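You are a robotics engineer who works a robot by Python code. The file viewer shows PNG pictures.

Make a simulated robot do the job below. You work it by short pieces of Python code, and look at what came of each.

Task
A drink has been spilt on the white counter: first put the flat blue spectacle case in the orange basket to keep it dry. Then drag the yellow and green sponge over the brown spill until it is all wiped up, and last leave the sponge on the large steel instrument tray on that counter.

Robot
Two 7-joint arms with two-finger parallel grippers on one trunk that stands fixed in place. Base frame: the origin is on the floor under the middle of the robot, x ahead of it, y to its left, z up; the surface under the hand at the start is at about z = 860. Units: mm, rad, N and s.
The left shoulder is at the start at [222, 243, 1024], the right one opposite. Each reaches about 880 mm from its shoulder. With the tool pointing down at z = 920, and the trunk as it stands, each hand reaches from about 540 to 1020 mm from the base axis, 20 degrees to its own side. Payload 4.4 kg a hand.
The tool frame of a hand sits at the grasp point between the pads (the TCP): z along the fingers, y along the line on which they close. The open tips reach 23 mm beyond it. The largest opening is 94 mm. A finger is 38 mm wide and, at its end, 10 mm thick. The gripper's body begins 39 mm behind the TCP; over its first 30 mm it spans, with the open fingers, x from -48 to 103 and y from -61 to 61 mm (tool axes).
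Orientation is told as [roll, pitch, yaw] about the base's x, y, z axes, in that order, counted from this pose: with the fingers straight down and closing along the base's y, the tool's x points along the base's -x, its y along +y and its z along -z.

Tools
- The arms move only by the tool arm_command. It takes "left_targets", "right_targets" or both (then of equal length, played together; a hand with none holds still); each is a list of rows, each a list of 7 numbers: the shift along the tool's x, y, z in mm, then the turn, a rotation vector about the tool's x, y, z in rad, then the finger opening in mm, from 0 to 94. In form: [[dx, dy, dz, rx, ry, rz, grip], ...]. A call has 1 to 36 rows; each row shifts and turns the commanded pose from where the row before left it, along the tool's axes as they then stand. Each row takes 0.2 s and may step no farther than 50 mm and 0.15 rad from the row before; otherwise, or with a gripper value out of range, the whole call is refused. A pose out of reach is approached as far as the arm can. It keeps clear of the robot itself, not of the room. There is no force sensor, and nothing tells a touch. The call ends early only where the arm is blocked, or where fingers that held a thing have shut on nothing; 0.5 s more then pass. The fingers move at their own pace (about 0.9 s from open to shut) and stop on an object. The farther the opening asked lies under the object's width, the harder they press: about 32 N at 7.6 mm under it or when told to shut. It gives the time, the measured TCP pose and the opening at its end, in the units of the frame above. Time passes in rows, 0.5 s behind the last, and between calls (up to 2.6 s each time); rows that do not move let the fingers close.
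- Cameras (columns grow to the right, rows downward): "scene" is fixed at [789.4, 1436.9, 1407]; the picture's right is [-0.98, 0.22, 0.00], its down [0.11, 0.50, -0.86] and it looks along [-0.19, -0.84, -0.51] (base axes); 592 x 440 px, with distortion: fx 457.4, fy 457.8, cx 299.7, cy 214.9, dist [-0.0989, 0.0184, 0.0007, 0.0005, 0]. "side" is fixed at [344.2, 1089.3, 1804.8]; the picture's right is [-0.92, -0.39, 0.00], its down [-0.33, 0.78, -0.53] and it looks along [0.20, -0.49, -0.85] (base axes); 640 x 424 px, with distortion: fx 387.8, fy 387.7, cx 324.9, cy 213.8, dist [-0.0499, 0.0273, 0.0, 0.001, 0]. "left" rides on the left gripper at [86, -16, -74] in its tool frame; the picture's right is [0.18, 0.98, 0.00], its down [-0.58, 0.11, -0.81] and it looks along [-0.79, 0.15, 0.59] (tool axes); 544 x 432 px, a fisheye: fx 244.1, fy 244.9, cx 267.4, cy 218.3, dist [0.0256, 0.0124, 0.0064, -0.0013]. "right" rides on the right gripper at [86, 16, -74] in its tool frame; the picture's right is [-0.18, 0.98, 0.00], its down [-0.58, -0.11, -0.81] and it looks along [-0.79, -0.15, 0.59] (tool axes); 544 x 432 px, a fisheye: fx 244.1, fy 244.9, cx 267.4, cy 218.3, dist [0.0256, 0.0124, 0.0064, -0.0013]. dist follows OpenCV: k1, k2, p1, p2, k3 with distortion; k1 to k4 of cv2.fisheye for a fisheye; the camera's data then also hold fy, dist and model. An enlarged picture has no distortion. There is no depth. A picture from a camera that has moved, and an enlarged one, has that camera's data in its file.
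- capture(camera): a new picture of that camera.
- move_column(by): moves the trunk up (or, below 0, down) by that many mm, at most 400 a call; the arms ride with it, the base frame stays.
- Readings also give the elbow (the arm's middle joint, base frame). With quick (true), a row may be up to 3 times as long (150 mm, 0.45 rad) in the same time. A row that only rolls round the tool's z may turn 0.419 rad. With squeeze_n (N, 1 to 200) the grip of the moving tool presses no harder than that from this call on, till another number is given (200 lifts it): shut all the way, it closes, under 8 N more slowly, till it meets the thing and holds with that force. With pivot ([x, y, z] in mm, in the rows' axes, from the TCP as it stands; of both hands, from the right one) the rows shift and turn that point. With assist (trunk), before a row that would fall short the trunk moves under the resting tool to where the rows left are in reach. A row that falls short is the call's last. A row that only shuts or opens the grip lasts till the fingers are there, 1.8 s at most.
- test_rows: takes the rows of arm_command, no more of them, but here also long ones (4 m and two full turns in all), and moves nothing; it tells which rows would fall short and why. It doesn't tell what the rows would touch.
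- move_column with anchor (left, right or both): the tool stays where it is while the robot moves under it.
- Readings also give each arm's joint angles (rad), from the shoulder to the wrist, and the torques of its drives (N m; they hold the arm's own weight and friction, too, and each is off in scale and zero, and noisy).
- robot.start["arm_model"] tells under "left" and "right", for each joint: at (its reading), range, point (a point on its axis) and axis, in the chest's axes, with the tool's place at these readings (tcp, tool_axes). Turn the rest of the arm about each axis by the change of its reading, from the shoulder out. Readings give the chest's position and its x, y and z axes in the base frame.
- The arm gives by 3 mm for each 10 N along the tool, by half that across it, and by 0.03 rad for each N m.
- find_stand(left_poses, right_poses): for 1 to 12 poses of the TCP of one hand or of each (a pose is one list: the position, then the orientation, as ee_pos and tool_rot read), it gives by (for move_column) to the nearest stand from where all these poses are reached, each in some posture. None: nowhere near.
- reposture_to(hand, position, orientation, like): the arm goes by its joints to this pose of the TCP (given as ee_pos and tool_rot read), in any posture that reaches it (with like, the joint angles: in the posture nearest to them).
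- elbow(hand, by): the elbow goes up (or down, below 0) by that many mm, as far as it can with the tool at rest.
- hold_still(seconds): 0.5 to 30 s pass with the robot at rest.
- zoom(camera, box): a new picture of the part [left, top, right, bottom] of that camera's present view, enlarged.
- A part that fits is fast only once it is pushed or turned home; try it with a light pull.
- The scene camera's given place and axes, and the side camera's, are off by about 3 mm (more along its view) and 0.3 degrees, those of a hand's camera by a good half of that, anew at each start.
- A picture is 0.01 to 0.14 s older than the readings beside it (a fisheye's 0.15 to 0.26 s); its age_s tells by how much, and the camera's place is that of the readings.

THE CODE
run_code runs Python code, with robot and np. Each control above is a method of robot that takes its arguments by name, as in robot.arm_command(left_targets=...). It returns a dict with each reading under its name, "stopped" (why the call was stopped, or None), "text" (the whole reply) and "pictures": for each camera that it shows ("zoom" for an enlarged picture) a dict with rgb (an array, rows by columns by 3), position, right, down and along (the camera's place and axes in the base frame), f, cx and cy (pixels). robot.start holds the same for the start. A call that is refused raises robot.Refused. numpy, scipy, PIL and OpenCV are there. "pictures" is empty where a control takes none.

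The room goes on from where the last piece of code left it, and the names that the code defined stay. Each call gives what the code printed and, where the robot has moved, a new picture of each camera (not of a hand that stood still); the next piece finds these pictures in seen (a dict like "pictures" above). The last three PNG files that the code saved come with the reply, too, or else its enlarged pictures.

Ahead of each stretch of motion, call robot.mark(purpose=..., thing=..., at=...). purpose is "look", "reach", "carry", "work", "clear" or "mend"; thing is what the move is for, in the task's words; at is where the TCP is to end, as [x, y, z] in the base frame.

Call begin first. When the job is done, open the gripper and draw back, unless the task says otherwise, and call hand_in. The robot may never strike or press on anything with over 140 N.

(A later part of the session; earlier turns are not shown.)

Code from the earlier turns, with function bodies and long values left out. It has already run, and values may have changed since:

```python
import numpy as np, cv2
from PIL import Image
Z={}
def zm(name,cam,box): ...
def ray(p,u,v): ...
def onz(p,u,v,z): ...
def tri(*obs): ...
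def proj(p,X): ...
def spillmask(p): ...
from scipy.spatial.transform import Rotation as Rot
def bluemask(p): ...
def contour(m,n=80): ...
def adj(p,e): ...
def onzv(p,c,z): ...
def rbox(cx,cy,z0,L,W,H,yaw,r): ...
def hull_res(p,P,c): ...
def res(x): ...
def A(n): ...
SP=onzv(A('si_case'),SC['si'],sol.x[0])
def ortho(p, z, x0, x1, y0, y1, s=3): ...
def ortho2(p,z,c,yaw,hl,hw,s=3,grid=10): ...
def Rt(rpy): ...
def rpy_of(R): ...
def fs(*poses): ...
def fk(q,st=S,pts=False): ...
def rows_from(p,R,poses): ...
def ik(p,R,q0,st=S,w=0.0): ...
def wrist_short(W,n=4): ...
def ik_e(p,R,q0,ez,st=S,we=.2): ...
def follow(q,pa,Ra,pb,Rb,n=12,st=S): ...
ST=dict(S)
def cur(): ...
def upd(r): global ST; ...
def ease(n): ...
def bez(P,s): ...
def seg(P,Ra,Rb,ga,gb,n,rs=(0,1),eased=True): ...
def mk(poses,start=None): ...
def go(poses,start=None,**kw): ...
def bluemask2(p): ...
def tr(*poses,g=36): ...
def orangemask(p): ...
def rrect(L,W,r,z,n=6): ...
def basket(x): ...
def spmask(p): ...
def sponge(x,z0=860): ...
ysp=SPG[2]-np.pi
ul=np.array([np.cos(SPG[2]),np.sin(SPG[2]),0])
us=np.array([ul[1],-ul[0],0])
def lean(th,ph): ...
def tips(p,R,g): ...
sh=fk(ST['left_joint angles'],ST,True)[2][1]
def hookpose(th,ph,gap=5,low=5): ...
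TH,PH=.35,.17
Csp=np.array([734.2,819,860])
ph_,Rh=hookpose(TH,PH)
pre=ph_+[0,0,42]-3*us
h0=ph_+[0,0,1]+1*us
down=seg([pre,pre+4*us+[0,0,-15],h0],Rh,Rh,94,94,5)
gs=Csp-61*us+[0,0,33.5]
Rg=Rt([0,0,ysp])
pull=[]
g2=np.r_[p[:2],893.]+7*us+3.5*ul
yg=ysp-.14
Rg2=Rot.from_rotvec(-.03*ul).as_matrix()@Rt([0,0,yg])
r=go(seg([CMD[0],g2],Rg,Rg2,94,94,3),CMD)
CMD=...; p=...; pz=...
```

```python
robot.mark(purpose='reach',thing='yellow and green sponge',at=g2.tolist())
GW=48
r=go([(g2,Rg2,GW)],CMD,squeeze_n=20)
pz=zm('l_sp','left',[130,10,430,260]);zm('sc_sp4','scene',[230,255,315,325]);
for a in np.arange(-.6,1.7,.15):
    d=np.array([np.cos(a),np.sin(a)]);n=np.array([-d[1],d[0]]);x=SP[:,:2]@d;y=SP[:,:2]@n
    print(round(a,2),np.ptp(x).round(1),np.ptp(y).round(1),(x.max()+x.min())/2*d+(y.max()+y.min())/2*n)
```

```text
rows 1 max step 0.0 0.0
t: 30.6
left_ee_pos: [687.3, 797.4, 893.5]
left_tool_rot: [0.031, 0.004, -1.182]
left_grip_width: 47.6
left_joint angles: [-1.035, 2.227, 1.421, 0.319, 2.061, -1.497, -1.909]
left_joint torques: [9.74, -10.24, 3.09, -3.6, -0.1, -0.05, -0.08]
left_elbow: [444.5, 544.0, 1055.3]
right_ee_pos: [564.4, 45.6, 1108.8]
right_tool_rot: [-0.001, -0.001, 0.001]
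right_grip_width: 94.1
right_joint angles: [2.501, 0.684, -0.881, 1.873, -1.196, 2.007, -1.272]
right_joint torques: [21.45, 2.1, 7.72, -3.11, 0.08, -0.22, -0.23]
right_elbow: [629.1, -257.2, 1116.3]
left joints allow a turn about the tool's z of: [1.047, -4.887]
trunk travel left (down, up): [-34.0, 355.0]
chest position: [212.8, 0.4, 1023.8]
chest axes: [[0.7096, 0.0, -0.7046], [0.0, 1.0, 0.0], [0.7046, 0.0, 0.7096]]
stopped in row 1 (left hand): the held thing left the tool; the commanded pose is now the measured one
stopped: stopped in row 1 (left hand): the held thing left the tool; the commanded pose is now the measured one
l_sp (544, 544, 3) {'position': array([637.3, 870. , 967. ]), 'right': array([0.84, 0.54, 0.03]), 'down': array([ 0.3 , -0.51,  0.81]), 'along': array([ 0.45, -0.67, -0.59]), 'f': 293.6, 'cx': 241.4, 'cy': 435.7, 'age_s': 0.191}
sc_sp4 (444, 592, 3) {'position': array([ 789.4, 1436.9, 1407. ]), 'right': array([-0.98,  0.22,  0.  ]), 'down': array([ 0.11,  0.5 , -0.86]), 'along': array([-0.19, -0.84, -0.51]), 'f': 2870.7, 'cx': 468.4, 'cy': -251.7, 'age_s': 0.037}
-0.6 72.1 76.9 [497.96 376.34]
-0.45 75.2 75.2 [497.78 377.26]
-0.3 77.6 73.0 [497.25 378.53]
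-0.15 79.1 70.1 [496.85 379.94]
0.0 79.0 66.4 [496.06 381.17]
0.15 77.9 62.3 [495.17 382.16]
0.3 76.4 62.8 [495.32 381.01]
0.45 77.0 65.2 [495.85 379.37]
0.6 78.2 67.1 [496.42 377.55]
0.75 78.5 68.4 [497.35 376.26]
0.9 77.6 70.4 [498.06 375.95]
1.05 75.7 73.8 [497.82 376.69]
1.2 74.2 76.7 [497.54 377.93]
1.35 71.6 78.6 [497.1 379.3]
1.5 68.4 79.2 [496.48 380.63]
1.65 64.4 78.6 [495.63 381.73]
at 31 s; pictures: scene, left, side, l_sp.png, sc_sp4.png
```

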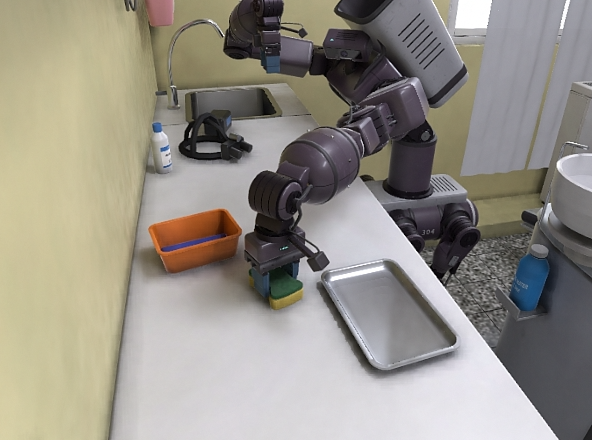

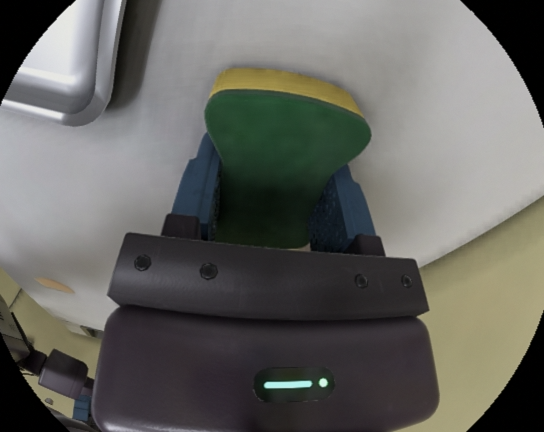

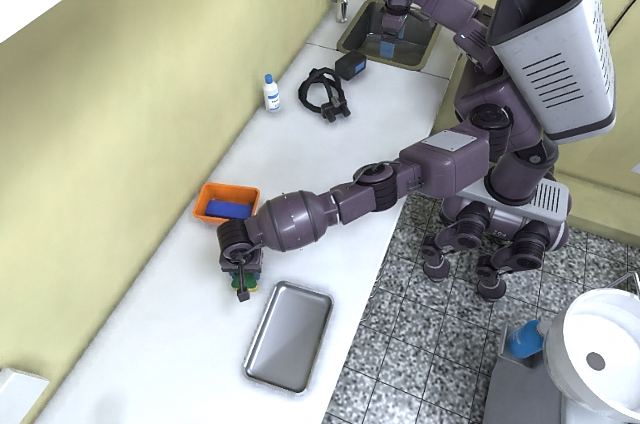

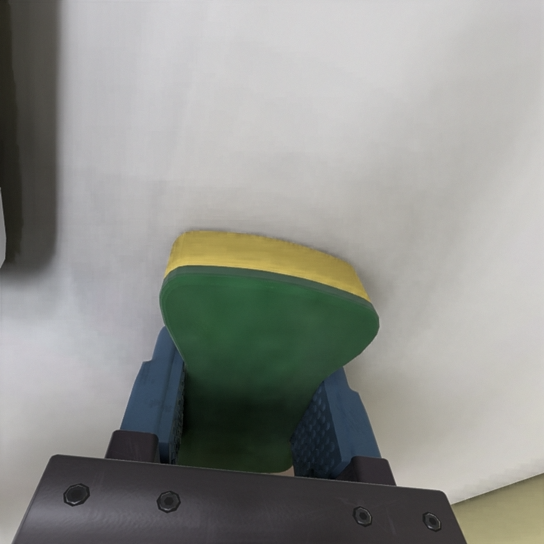

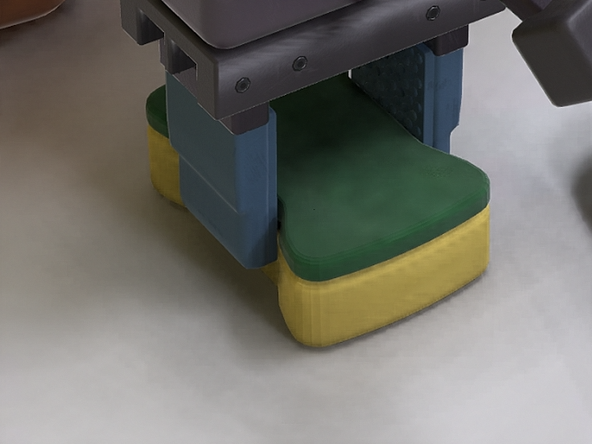

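```python
CMD=cur()
robot.mark(purpose='reach',thing='yellow and green sponge',at=CMD[0].tolist())
GW=28
r=robot.arm_command(left_targets=[[0,0,0,0,0,0,GW]],squeeze_n=12);upd(r)
pz=zm('l_sp','left',[130,10,430,260]);zm('sc_sp4','scene',[230,255,315,325]);
```

```text
t: 31.4
left_ee_pos: [687.4, 797.4, 893.6]
left_tool_rot: [0.031, 0.004, -1.182]
left_grip_width: 47.9
left_joint angles: [-1.033, 2.227, 1.421, 0.321, 2.061, -1.497, -1.908]
left_joint torques: [10.81, -10.4, 3.13, -3.4, -0.15, -0.02, -0.05]
left_elbow: [444.7, 542.7, 1057.1]
right_ee_pos: [564.4, 45.6, 1108.8]
right_tool_rot: [-0.001, -0.001, 0.001]
right_grip_width: 94.1
right_joint angles: [2.501, 0.684, -0.881, 1.873, -1.196, 2.007, -1.272]
right_joint torques: [21.54, 2.19, 7.95, -3.12, 0.09, -0.22, -0.22]
right_elbow: [629.1, -257.2, 1116.3]
left joints allow a turn about the tool's z of: [1.047, -4.887]
trunk travel left (down, up): [-34.0, 355.0]
chest position: [212.8, 0.4, 1023.7]
chest axes: [[0.7096, 0.0, -0.7046], [0.0, 1.0, 0.0], [0.7046, 0.0, 0.7096]]
stopped: None
l_sp (544, 544, 3) {'position': array([637.3, 870. , 967.1]), 'right': array([0.84, 0.54, 0.03]), 'down': array([ 0.3 , -0.51,  0.81]), 'along': array([ 0.46, -0.67, -0.59]), 'f': 293.6, 'cx': 241.4, 'cy': 435.7, 'age_s': 0.208}
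sc_sp4 (444, 592, 3) {'position': array([ 789.4, 1436.9, 1407. ]), 'right': array([-0.98,  0.22,  0.  ]), 'down': array([ 0.11,  0.5 , -0.86]), 'along': array([-0.19, -0.84, -0.51]), 'f': 2870.7, 'cx': 468.4, 'cy': -251.7, 'age_s': 0.021}
at 31 s; pictures: scene, side, l_sp.png, sc_sp4.png
```

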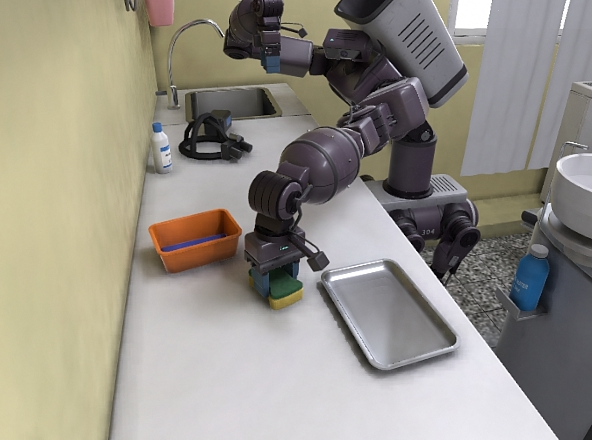

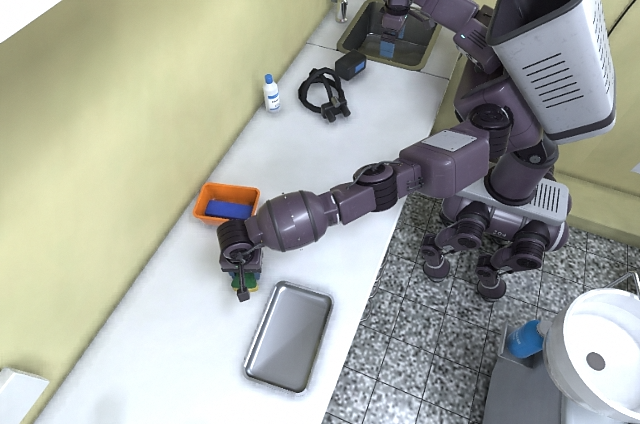

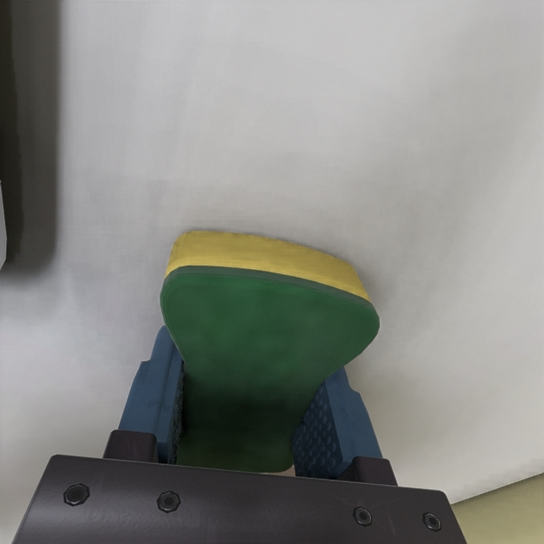

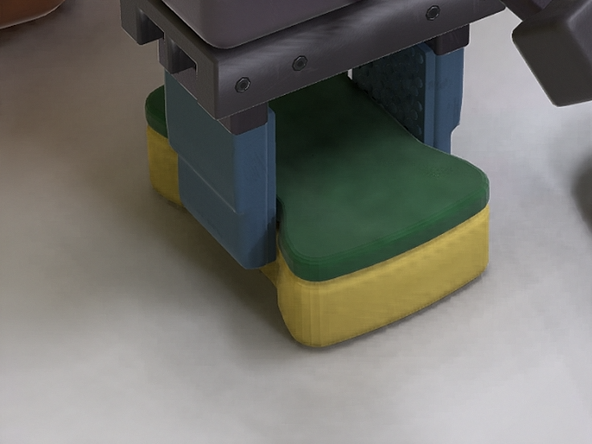

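```python
pg,Rgr=CMD
YW=.35
def RY(y): return Rot.from_euler('z',y-(-1.182)).as_matrix()@Rgr
Rw=RY(YW);wa=np.array([np.cos(YW),np.sin(YW),0]);wb=np.array([-wa[1],wa[0],0])
Wc=np.array([495.4,380.3,893.6])+3.5*wa
w0=Wc+76*wb+[0,0,16]
ps=seg([pg,pg+[-10,-12,70],w0+[30,70,50],w0],Rgr,Rw,GW,GW,17,rs=(.05,.98))
full=ps+[(Wc+66*wb-[0,0,4],Rw,GW),(Wc-66*wb-[0,0,4],Rw,GW),(Wc+66*wb-[0,0,4],Rw,GW)]
t=robot.test_rows(left_targets=rows_from(*CMD,full))['text'];print(t)
print([a[0] for a in ps[:5]])
if 'every row' in t:
    robot.mark(purpose='carry',thing='yellow and green sponge',at=w0.tolist())
    r=go(ps,CMD,squeeze_n=17)
    CMD=(w0,Rw) if r['stopped'] is None else cur()
    print(w0,fk(ST['left_joint angles'],ST)[0])
    pz=zm('l_w','left',[60,10,430,260]);zm('sc_w','scene',[285,140,385,220]);
```

```text
every row is in reach
[array([684.41, 793.51, 903.91]), array([677.46, 783.51, 915.16]), array([666.96, 768.06, 924.82]), array([653.85, 748.49, 932.54]), array([638.81, 725.8 , 938.42])]
rows 17 max step 33.3 0.128
t: 35.3
left_ee_pos: [473.7, 451.8, 910.3]
left_tool_rot: [0.033, 0.005, 0.352]
left_grip_width: 32.2
left_joint angles: [-0.733, 1.436, 1.532, 2.37, 1.733, -1.525, 0.929]
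left_joint torques: [-1.66, 0.87, 8.63, -1.47, -0.05, -0.12, -0.1]
left_elbow: [171.8, 608.6, 1091.5]
right_ee_pos: [564.4, 45.6, 1108.8]
right_tool_rot: [-0.001, -0.001, 0.001]
right_grip_width: 94.1
right_joint angles: [2.505, 0.684, -0.88, 1.873, -1.194, 2.009, -1.271]
right_joint torques: [21.7, 2.1, 7.82, -3.23, 0.05, -0.24, -0.24]
right_elbow: [624.2, -255.0, 1113.3]
left joints allow a turn about the tool's z of: [3.84, -2.094]
trunk travel left (down, up): [-34.0, 355.0]
chest position: [212.6, 0.5, 1022.5]
chest axes: [[0.7075, 0.0, -0.7068], [0.0, 1.0, 0.0], [0.7068, 0.0, 0.7075]]
stopped: None
[472.63 452.89 909.6 ] [472.88 453.28 909.6 ]
l_w (544, 544, 3) {'position': array([398.7, 405.3, 983.5]), 'right': array([-0.51,  0.86,  0.03]), 'down': array([0.52, 0.28, 0.81]), 'along': array([ 0.68,  0.43, -0.59]), 'f': 171.3, 'cx': 367.3, 'cy': 367.3, 'age_s': 0.212}
sc_w (444, 592, 3) {'position': array([ 789.4, 1436.9, 1407. ]), 'right': array([-0.98,  0.22,  0.  ]), 'down': array([ 0.11,  0.5 , -0.86]), 'along': array([-0.19, -0.84, -0.51]), 'f': 2524.8, 'cx': 99.6, 'cy': 415.7, 'age_s': 0.025}
at 35 s; pictures: scene, left, side, l_w.png, sc_w.png
```

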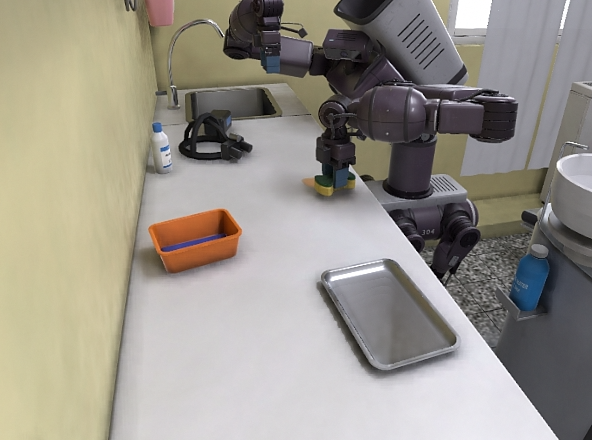

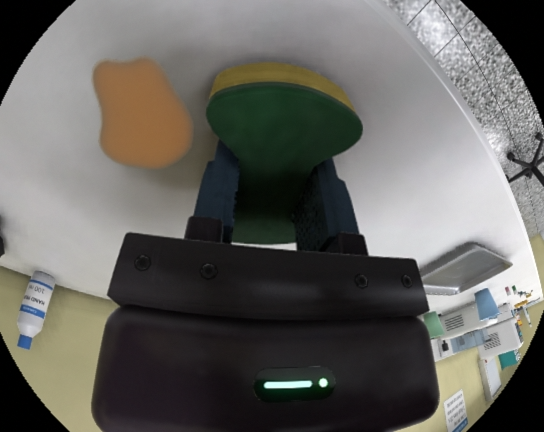

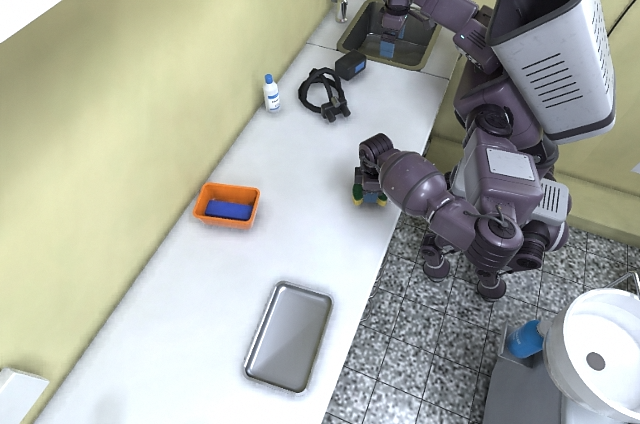

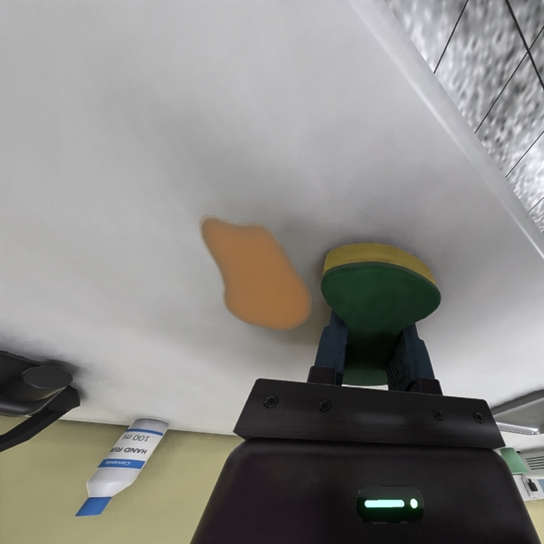

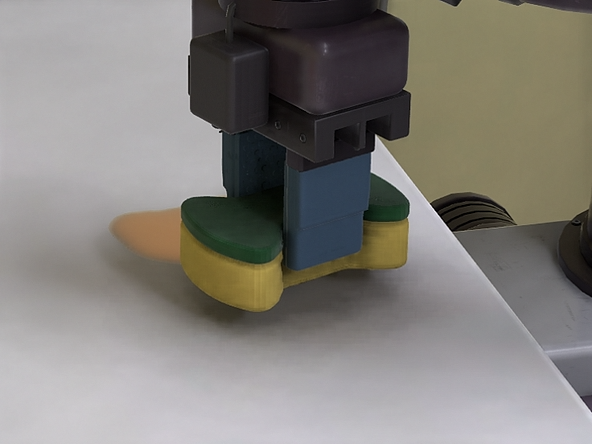

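```python
tq0=np.array(ST['left_joint torques'])
DP=np.array([0,0,4.5])
a0=Wc+68*wb-DP;a1=Wc-70*wb-DP
ps=seg([w0,w0-[0,0,16],a0],Rw,Rw,GW,GW,3,eased=False)+seg([a0,a1],Rw,Rw,GW,GW,10)
robot.mark(purpose='work',thing='brown spill',at=a1.tolist())
r=go(ps,CMD,squeeze_n=15)
CMD=(a1,Rw) if r['stopped'] is None else cur()
print(a1,fk(ST['left_joint angles'],ST)[0])
pz=zm('l_w','left',[180,40,520,290]);zm('sc_w','scene',[275,140,355,205]);
```

```text
rows 13 max step 18.1 0.0
t: 38.3
left_ee_pos: [522.4, 315.2, 890.8]
left_tool_rot: [0.04, 0.001, 0.356]
left_grip_width: 32.3
left_joint angles: [-0.688, 1.876, 1.496, 2.424, 1.71, -1.452, 1.417]
left_joint torques: [5.02, 1.04, 7.01, -0.19, 0.11, 0.74, -0.05]
left_elbow: [332.8, 593.6, 1100.7]
right_ee_pos: [564.2, 45.6, 1108.8]
right_tool_rot: [-0.001, -0.001, 0.001]
right_grip_width: 94.1
right_joint angles: [2.499, 0.684, -0.881, 1.873, -1.196, 2.005, -1.272]
right_joint torques: [21.88, 2.52, 7.98, -3.12, 0.13, -0.22, -0.2]
right_elbow: [631.2, -258.7, 1115.2]
left joints allow a turn about the tool's z of: [4.363, -1.571]
trunk travel left (down, up): [-34.0, 355.0]
chest position: [212.4, -0.7, 1024.7]
chest axes: [[0.7102, 0.0, -0.704], [0.0, 1.0, 0.0], [0.704, 0.0, 0.7102]]
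stopped: None
[522.69 315.74 889.1 ] [522.19 315.03 891.08]
l_w (544, 544, 3) {'position': array([447.9, 267.8, 964.6]), 'right': array([-0.51,  0.86,  0.04]), 'down': array([0.52, 0.28, 0.81]), 'along': array([ 0.68,  0.43, -0.59]), 'f': 209.6, 'cx': 94.3, 'cy': 449.3, 'age_s': 0.196}
sc_w (444, 592, 3) {'position': array([ 789.4, 1436.9, 1407. ]), 'right': array([-0.98,  0.22,  0.  ]), 'down': array([ 0.11,  0.5 , -0.86]), 'along': array([-0.19, -0.84, -0.51]), 'f': 3110.9, 'cx': 191.3, 'cy': 511.0, 'age_s': 0.042}
at 38 s; pictures: scene, left, side, l_w.png, sc_w.png
```

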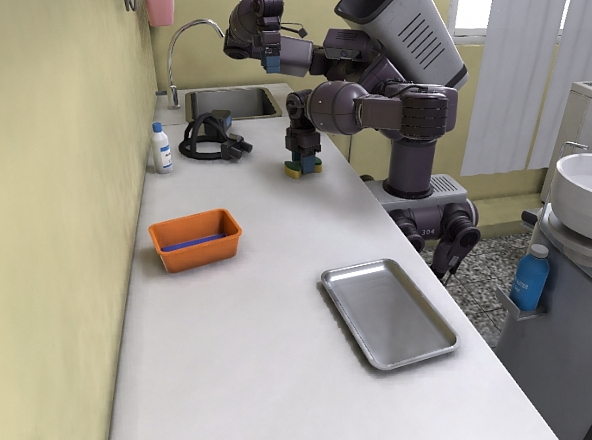

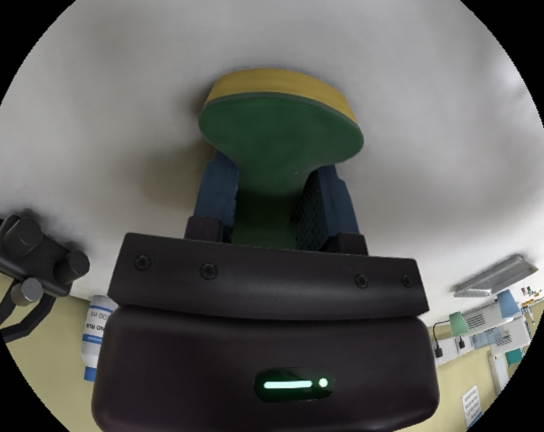

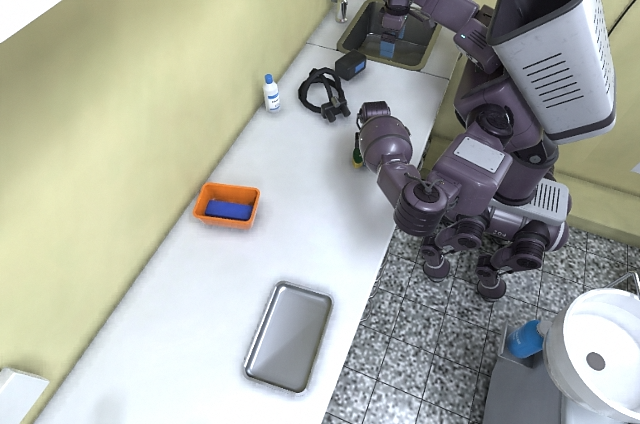

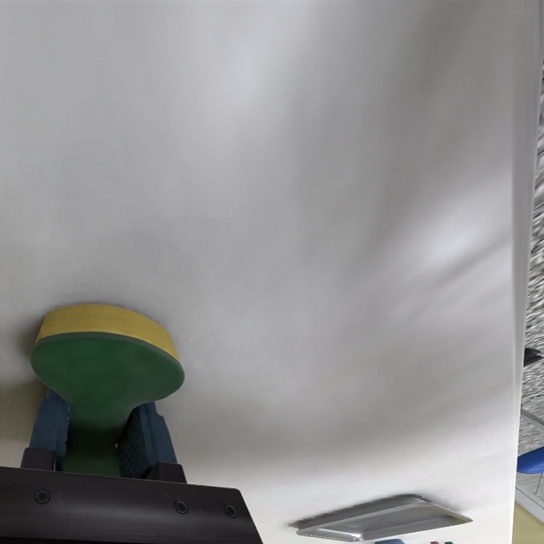

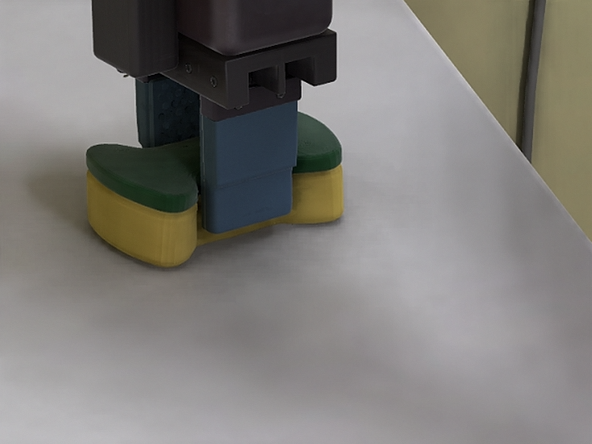

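```python
def resid(qs):
    out=[]
    for q in qs:
        im=ortho2(q,860,(496,380),0,100,110,s=2,grid=1000)
        f=cv2.GaussianBlur(im.astype(np.float32),(0,0),1.5);d=f[...,0]-f[...,2]
        e=np.clip(128+8*(d-np.median(d)),0,255).astype(np.uint8);e=np.dstack([e]*3)
        pts=np.stack([(SP[:,0]-396)*2,(490-SP[:,1])*2],1).astype(int)
        for a in pts[::12]:cv2.circle(e,tuple(int(v) for v in a),1,(255,0,0),-1)
        out.append(np.vstack([im,e]))
    Image.fromarray(np.hstack(out)).save('res.png')
zm('l_w2','left',[350,90,480,230])
resid([A('sc_w'),Z['l_w'],Z['l_w2']])
```

```text
l_w2 (544, 544, 3) {'position': array([447.9, 267.8, 964.6]), 'right': array([-0.51,  0.86,  0.04]), 'down': array([0.52, 0.28, 0.81]), 'along': array([ 0.68,  0.43, -0.59]), 'f': 592.2, 'cx': -208.1, 'cy': 479.5, 'age_s': 0.196}
at 38 s; pictures: l_w2.png, res.png
```

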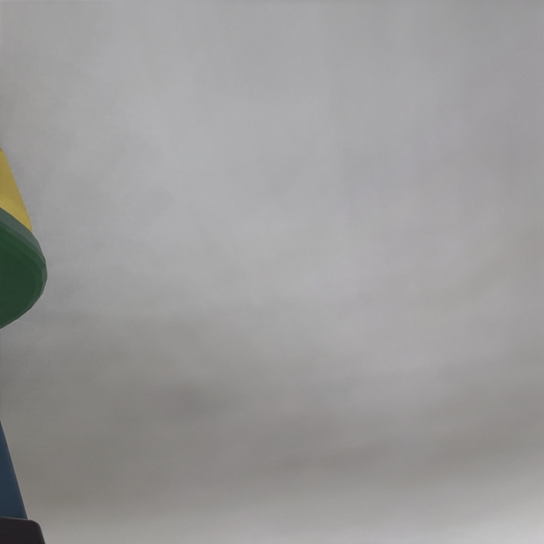

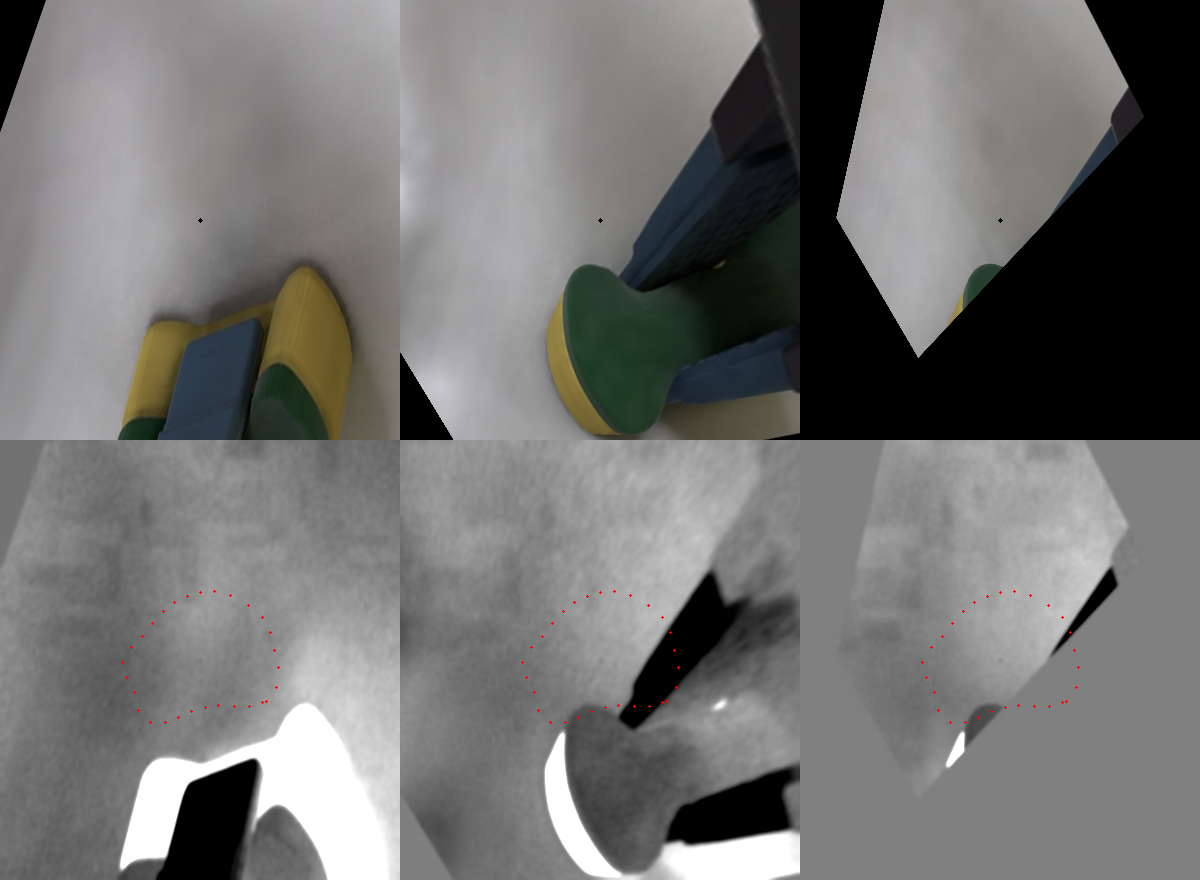

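```python
a2=Wc+66*wb-DP;a3=Wc+95*wb+[6,0,22]
ps=seg([a1,a2],Rw,Rw,GW,GW,9,eased=False)+seg([a2,a2+10*wb+[0,0,8],a3],Rw,Rw,GW,GW,2,eased=False)
robot.mark(purpose='work',thing='brown spill',at=a3.tolist())
r=go(ps,CMD)
CMD=(a3,Rw) if r['stopped'] is None else cur()
zm('l_w','left',[30,40,220,240]);zm('sc_w','scene',[270,145,350,205]);zm('si_w','side',[330,130,410,210])
resid([A('sc_w'),Z['l_w'],A('si_w')])
```

```text
rows 11 max step 19.1 0.0
t: 41.1
left_ee_pos: [472.7, 471.1, 915.6]
left_tool_rot: [0.033, 0.005, 0.354]
left_grip_width: 32.2
left_joint angles: [-0.738, 1.408, 1.536, 2.335, 1.738, -1.538, 0.864]
left_joint torques: [-2.5, 0.83, 8.83, -1.08, -0.22, -0.16, -0.01]
left_elbow: [156.4, 606.5, 1092.8]
right_ee_pos: [564.5, 45.5, 1108.8]
right_tool_rot: [-0.001, -0.001, 0.001]
right_grip_width: 94.1
right_joint angles: [2.499, 0.684, -0.881, 1.873, -1.196, 2.007, -1.272]
right_joint torques: [21.85, 2.0, 8.0, -3.21, 0.11, -0.19, -0.2]
right_elbow: [631.2, -258.7, 1115.2]
left joints allow a turn about the tool's z of: [3.84, -2.094]
trunk travel left (down, up): [-34.0, 355.0]
chest position: [212.8, -0.7, 1024.6]
chest axes: [[0.7098, 0.0001, -0.7044], [-0.0001, 1.0, 0.0001], [0.7044, 0.0, 0.7098]]
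stopped: None
l_w (544, 544, 3) {'position': array([398. , 422.8, 988.7]), 'right': array([-0.51,  0.86,  0.03]), 'down': array([0.52, 0.28, 0.81]), 'along': array([ 0.68,  0.43, -0.59]), 'f': 239.7, 'cx': 513.9, 'cy': 513.9, 'age_s': 0.182}
sc_w (444, 592, 3) {'position': array([ 789.4, 1436.9, 1407. ]), 'right': array([-0.98,  0.22,  0.  ]), 'down': array([ 0.11,  0.5 , -0.86]), 'along': array([-0.19, -0.84, -0.51]), 'f': 3370.1, 'cx': 219.7, 'cy': 516.6, 'age_s': 0.028}
si_w (422, 640, 3) {'position': array([ 344.2, 1089.3, 1804.8]), 'right': array([-0.92, -0.39,  0.  ]), 'down': array([-0.33,  0.78, -0.53]), 'along': array([ 0.2 , -0.49, -0.85]), 'f': 2040.2, 'cx': 82.0, 'cy': 442.5, 'age_s': 0.037}
at 41 s; pictures: scene, left, side, sc_w.png, si_w.png, res.png
```

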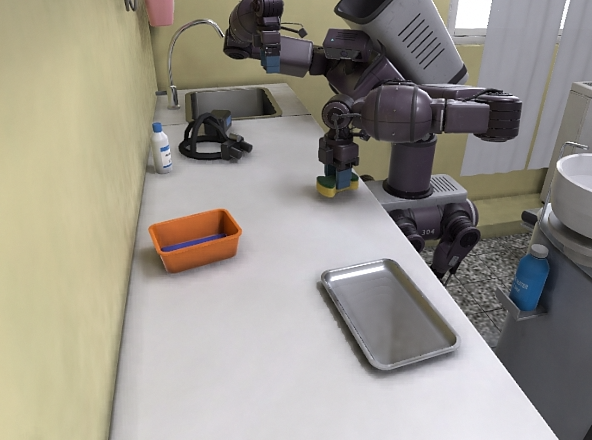

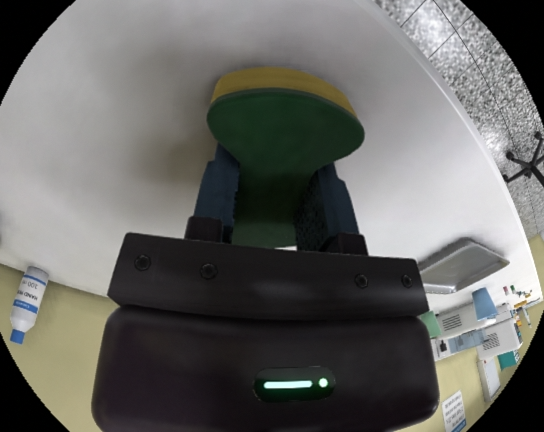

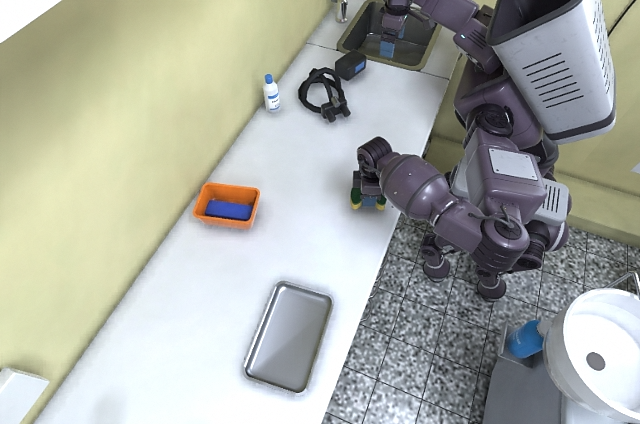

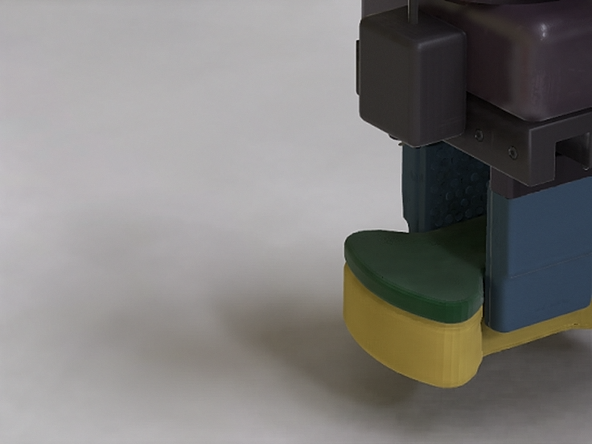

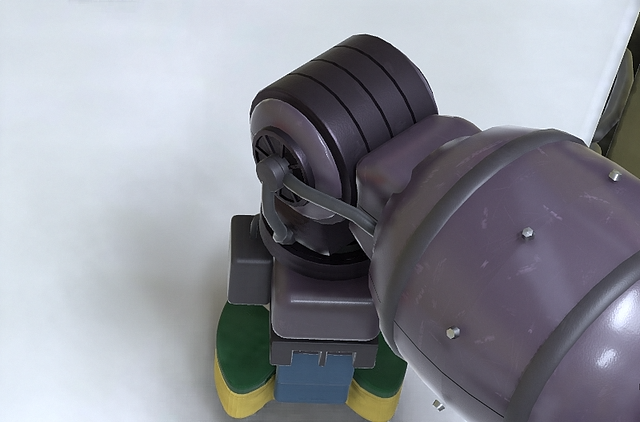

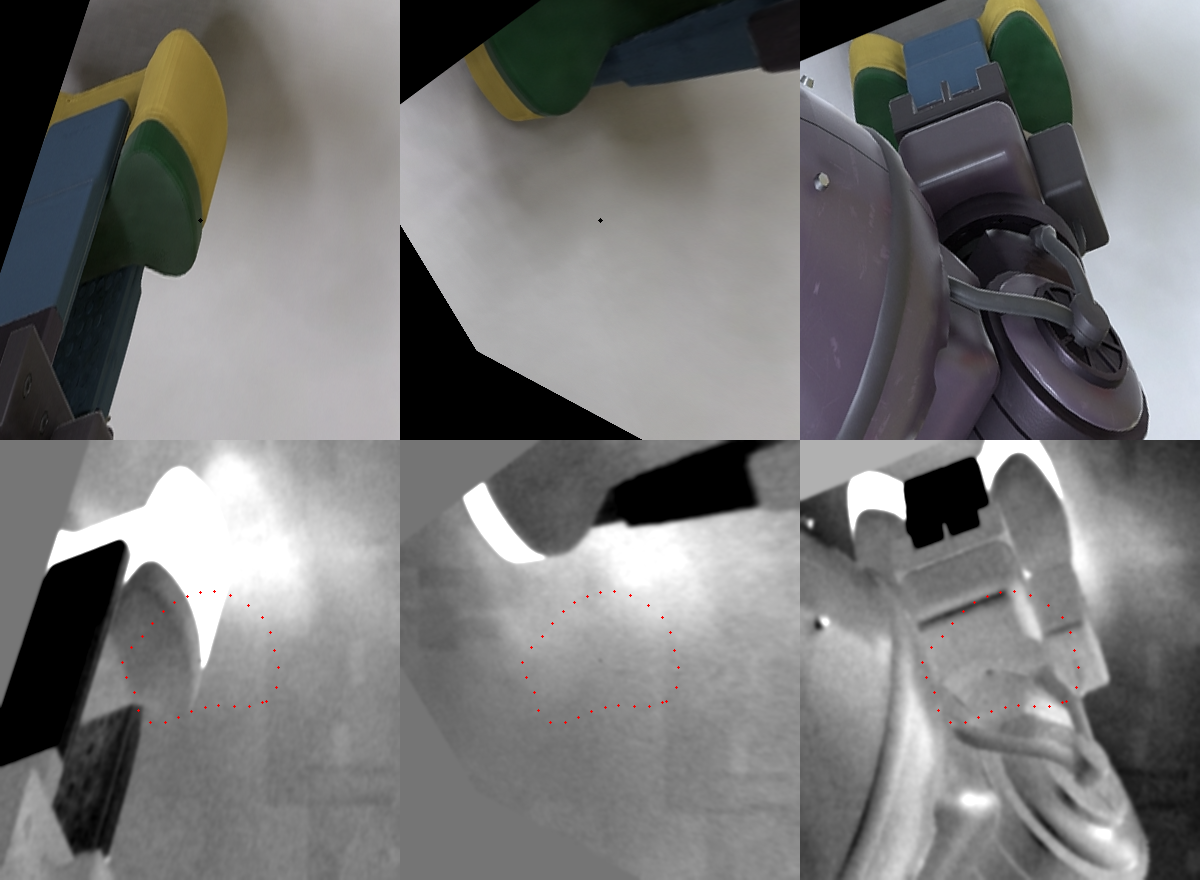

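```python
Rtr=RY(1.66);t1=np.array([514.5,888,896.3])
ps=seg([a3,a3+[0,150,55],t1+[2,-15,125],t1+[0,0,14]],Rw,Rtr,GW,GW,17,rs=(0,.95))+seg([t1+[0,0,14],t1],Rtr,Rtr,GW,GW,3)
print([a[0].round() for a in ps])
robot.mark(purpose='carry',thing='yellow and green sponge',at=t1.tolist())
r=go(ps,CMD)
if r:
    CMD=(t1,Rtr) if r['stopped'] is None else cur()
    zm('sc_w','scene',[275,150,365,210]);zm('si_w','side',[330,135,410,215])
    resid([A('sc_w'),A('si_w')]);zm('sc_t','scene',[310,230,470,380])
```

```text
[array([472., 482., 920.]), array([473., 499., 926.]), array([473., 521., 932.]), array([475., 546., 940.]), array([477., 575., 948.]), array([480., 606., 956.]), array([483., 639., 963.]), array([487., 674., 969.]), array([491., 709., 973.]), array([496., 744., 976.]), array([500., 777., 976.]), array([505., 809., 973.]), array([509., 838., 966.]), array([512., 861., 954.]), array([514., 877., 938.]), array([515., 885., 922.]), array([514., 888., 910.]), array([514., 888., 906.]), array([514., 888., 900.]), array([514., 888., 896.])]
rows 20 max step 35.6 0.107
t: 45.4
left_ee_pos: [514.2, 884.8, 897.9]
left_tool_rot: [0.027, 0.001, 1.662]
left_grip_width: 32.2
left_joint angles: [-0.866, 1.883, 1.014, 0.548, 2.227, -1.457, 0.749]
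left_joint torques: [1.84, -2.7, 3.81, -4.91, 0.16, -0.17, -0.1]
left_elbow: [327.9, 597.0, 1086.2]
right_ee_pos: [564.2, 45.5, 1108.9]
right_tool_rot: [-0.001, -0.001, 0.001]
right_grip_width: 94.1
right_joint angles: [2.499, 0.684, -0.881, 1.873, -1.196, 2.007, -1.272]
right_joint torques: [21.34, 1.69, 7.75, -3.29, 0.05, -0.22, -0.23]
right_elbow: [631.2, -258.7, 1115.2]
left joints allow a turn about the tool's z of: [3.665, -2.269]
trunk travel left (down, up): [-34.0, 355.0]
chest position: [212.5, -0.8, 1024.7]
chest axes: [[0.7102, 0.0001, -0.704], [0.0, 1.0, 0.0001], [0.704, 0.0, 0.7102]]
stopped: None
sc_w (444, 592, 3) {'position': array([ 789.4, 1436.9, 1407. ]), 'right': array([-0.98,  0.22,  0.  ]), 'down': array([ 0.11,  0.5 , -0.86]), 'along': array([-0.19, -0.84, -0.51]), 'f': 2998.6, 'cx': 162.2, 'cy': 451.5, 'age_s': 0.05}
si_w (422, 640, 3) {'position': array([ 344.2, 1089.3, 1804.8]), 'right': array([-0.92, -0.39,  0.  ]), 'down': array([-0.33,  0.78, -0.53]), 'along': array([ 0.2 , -0.49, -0.85]), 'f': 2040.2, 'cx': 82.0, 'cy': 416.1, 'age_s': 0.025}
sc_t (444, 592, 3) {'position': array([ 789.4, 1436.9, 1407. ]), 'right': array([-0.98,  0.22,  0.  ]), 'down': array([ 0.11,  0.5 , -0.86]), 'along': array([-0.19, -0.84, -0.51]), 'f': 1317.2, 'cx': 29.5, 'cy': -43.5, 'age_s': 0.05}
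at 45 s; pictures: scene, left, side, si_w.png, res.png, sc_t.png
```

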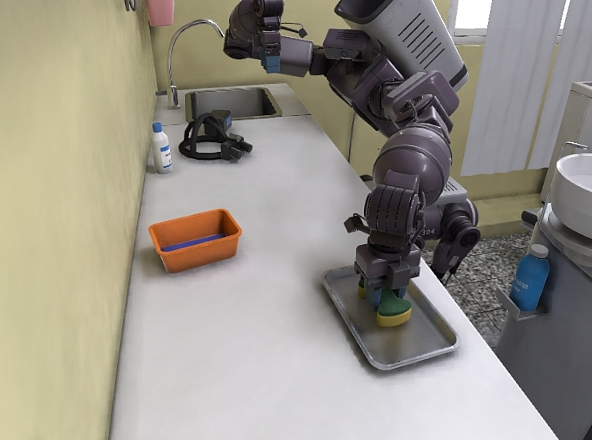

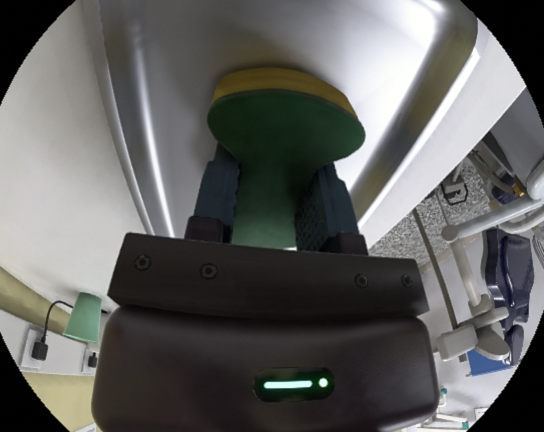

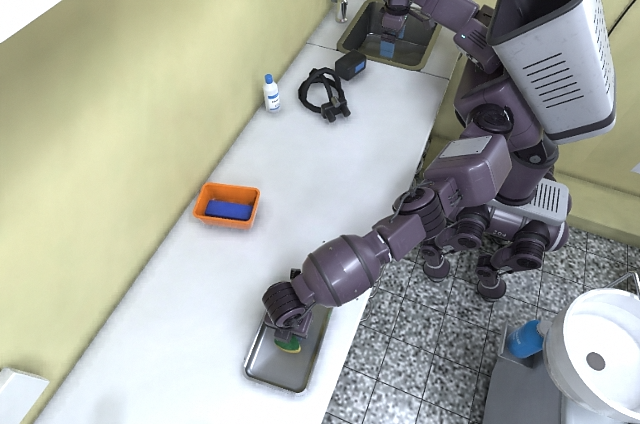

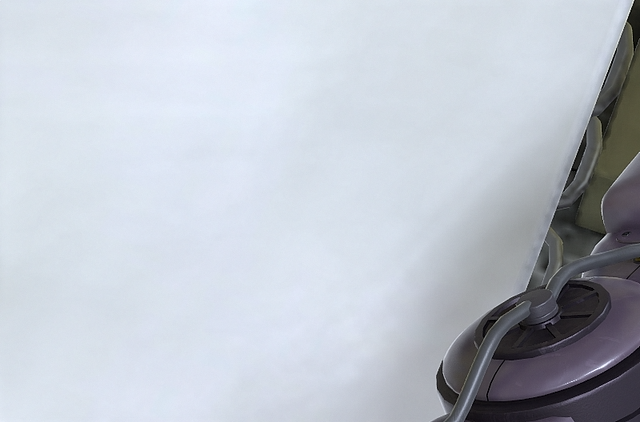

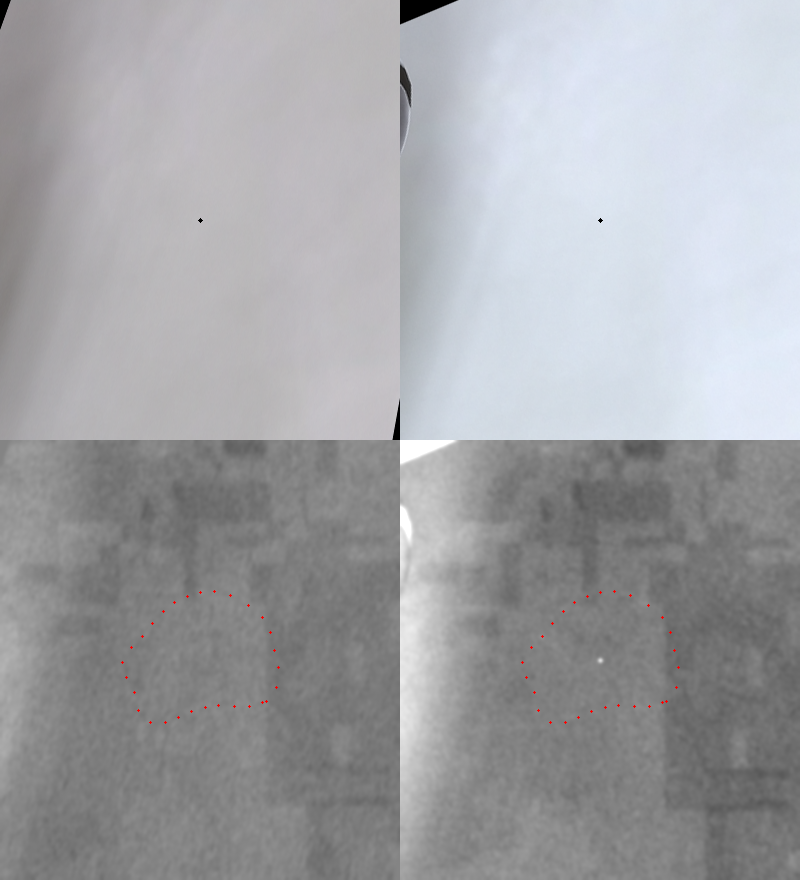

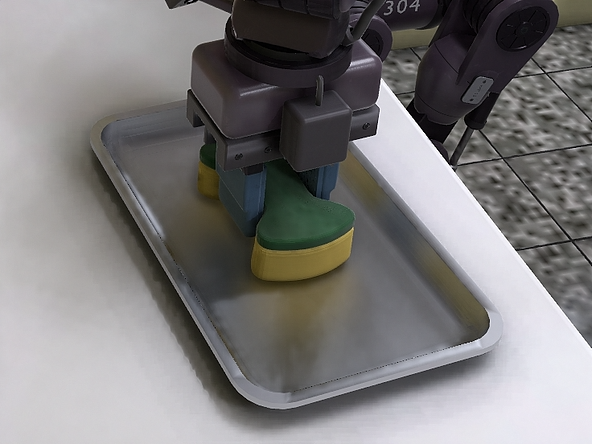

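```python
t2=t1-[0,0,2];t3=np.array([495,800,1040.])
robot.mark(purpose='clear',thing='yellow and green sponge',at=t3.tolist())
r=go([(t2,Rtr,GW),(t2,Rtr,86)]+seg([t2,t2+[0,0,95],t3],Rtr,Rtr,86,86,8),CMD)
zm('sc_t','scene',[310,230,470,380]);zm('si_b','side',[180,170,275,240]);zm('sc_b','scene',[140,195,255,280]);
```

```text
rows 10 max step 29.4 0.0
t: 48.6
left_ee_pos: [493.7, 799.9, 1040.8]
left_tool_rot: [0.027, 0.003, 1.662]
left_grip_width: 86.3
left_joint angles: [-0.632, 1.595, 1.66, 1.093, 1.585, -1.918, 1.143]
left_joint torques: [-1.37, 4.21, 8.35, 0.13, -0.02, -0.1, -0.11]
left_elbow: [227.2, 615.0, 1093.5]
right_ee_pos: [564.5, 45.6, 1108.7]
right_tool_rot: [-0.001, -0.001, 0.001]
right_grip_width: 94.1
right_joint angles: [2.499, 0.684, -0.881, 1.873, -1.196, 2.007, -1.272]
right_joint torques: [21.73, 2.54, 7.92, -3.14, 0.08, -0.22, -0.22]
right_elbow: [631.2, -258.7, 1115.2]
left joints allow a turn about the tool's z of: [4.014, -1.745]
trunk travel left (down, up): [-34.0, 355.0]
chest position: [212.8, -0.7, 1024.5]
chest axes: [[0.7098, 0.0, -0.7044], [0.0, 1.0, -0.0001], [0.7044, 0.0001, 0.7098]]
stopped: None
sc_t (444, 592, 3) {'position': array([ 789.4, 1436.9, 1407. ]), 'right': array([-0.98,  0.22,  0.  ]), 'down': array([ 0.11,  0.5 , -0.86]), 'along': array([-0.19, -0.84, -0.51]), 'f': 1317.2, 'cx': 29.5, 'cy': -43.5, 'age_s': 0.036}
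si_b (422, 640, 3) {'position': array([ 344.2, 1089.3, 1804.8]), 'right': array([-0.92, -0.39,  0.  ]), 'down': array([-0.33,  0.78, -0.53]), 'along': array([ 0.2 , -0.49, -0.85]), 'f': 2319.6, 'cx': 906.1, 'cy': 264.2, 'age_s': 0.045}
sc_b (444, 592, 3) {'position': array([ 789.4, 1436.9, 1407. ]), 'right': array([-0.98,  0.22,  0.  ]), 'down': array([ 0.11,  0.5 , -0.86]), 'along': array([-0.19, -0.84, -0.51]), 'f': 2309.2, 'cx': 817.8, 'cy': 106.5, 'age_s': 0.036}
at 49 s; pictures: scene, left, side, sc_t.png, si_b.png, sc_b.png
```

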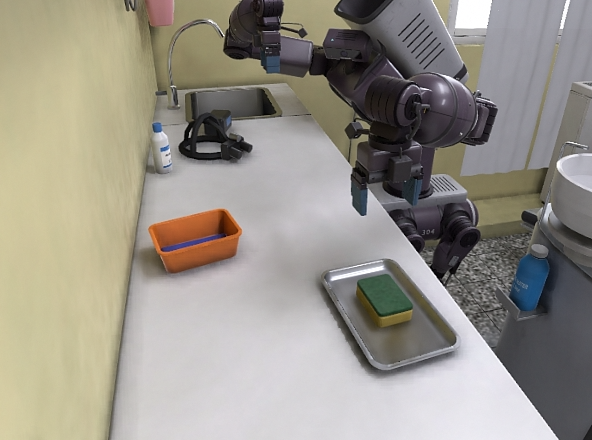

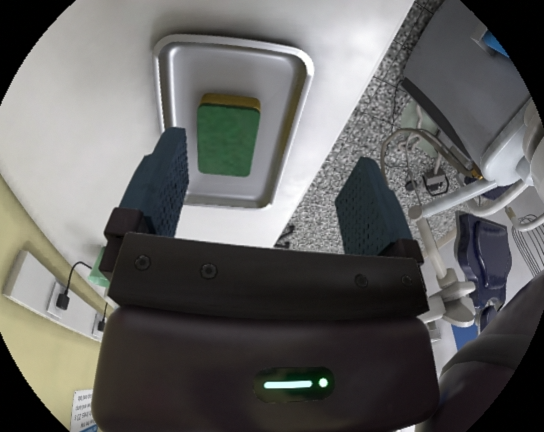

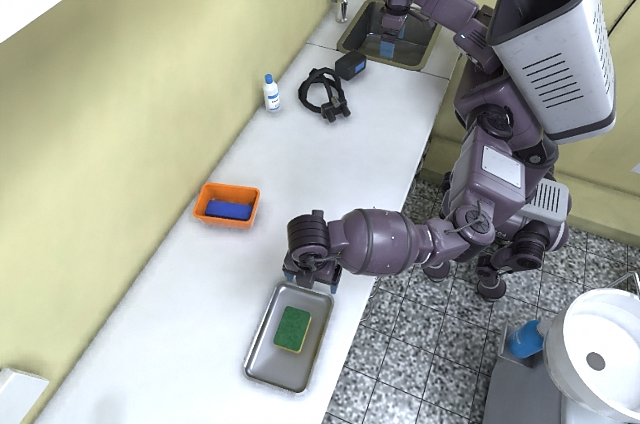

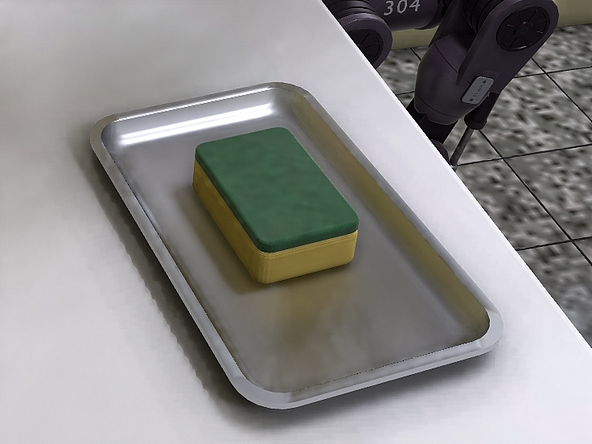

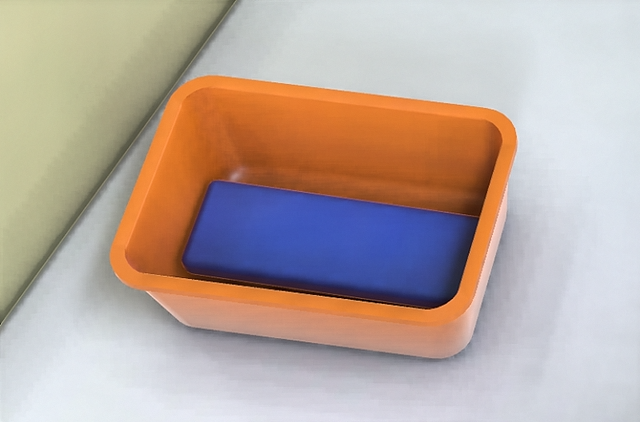

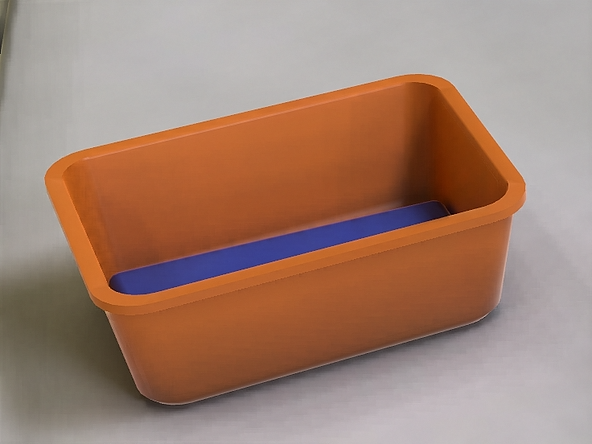

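Request:
hand_in()

```text
Handed in.
```

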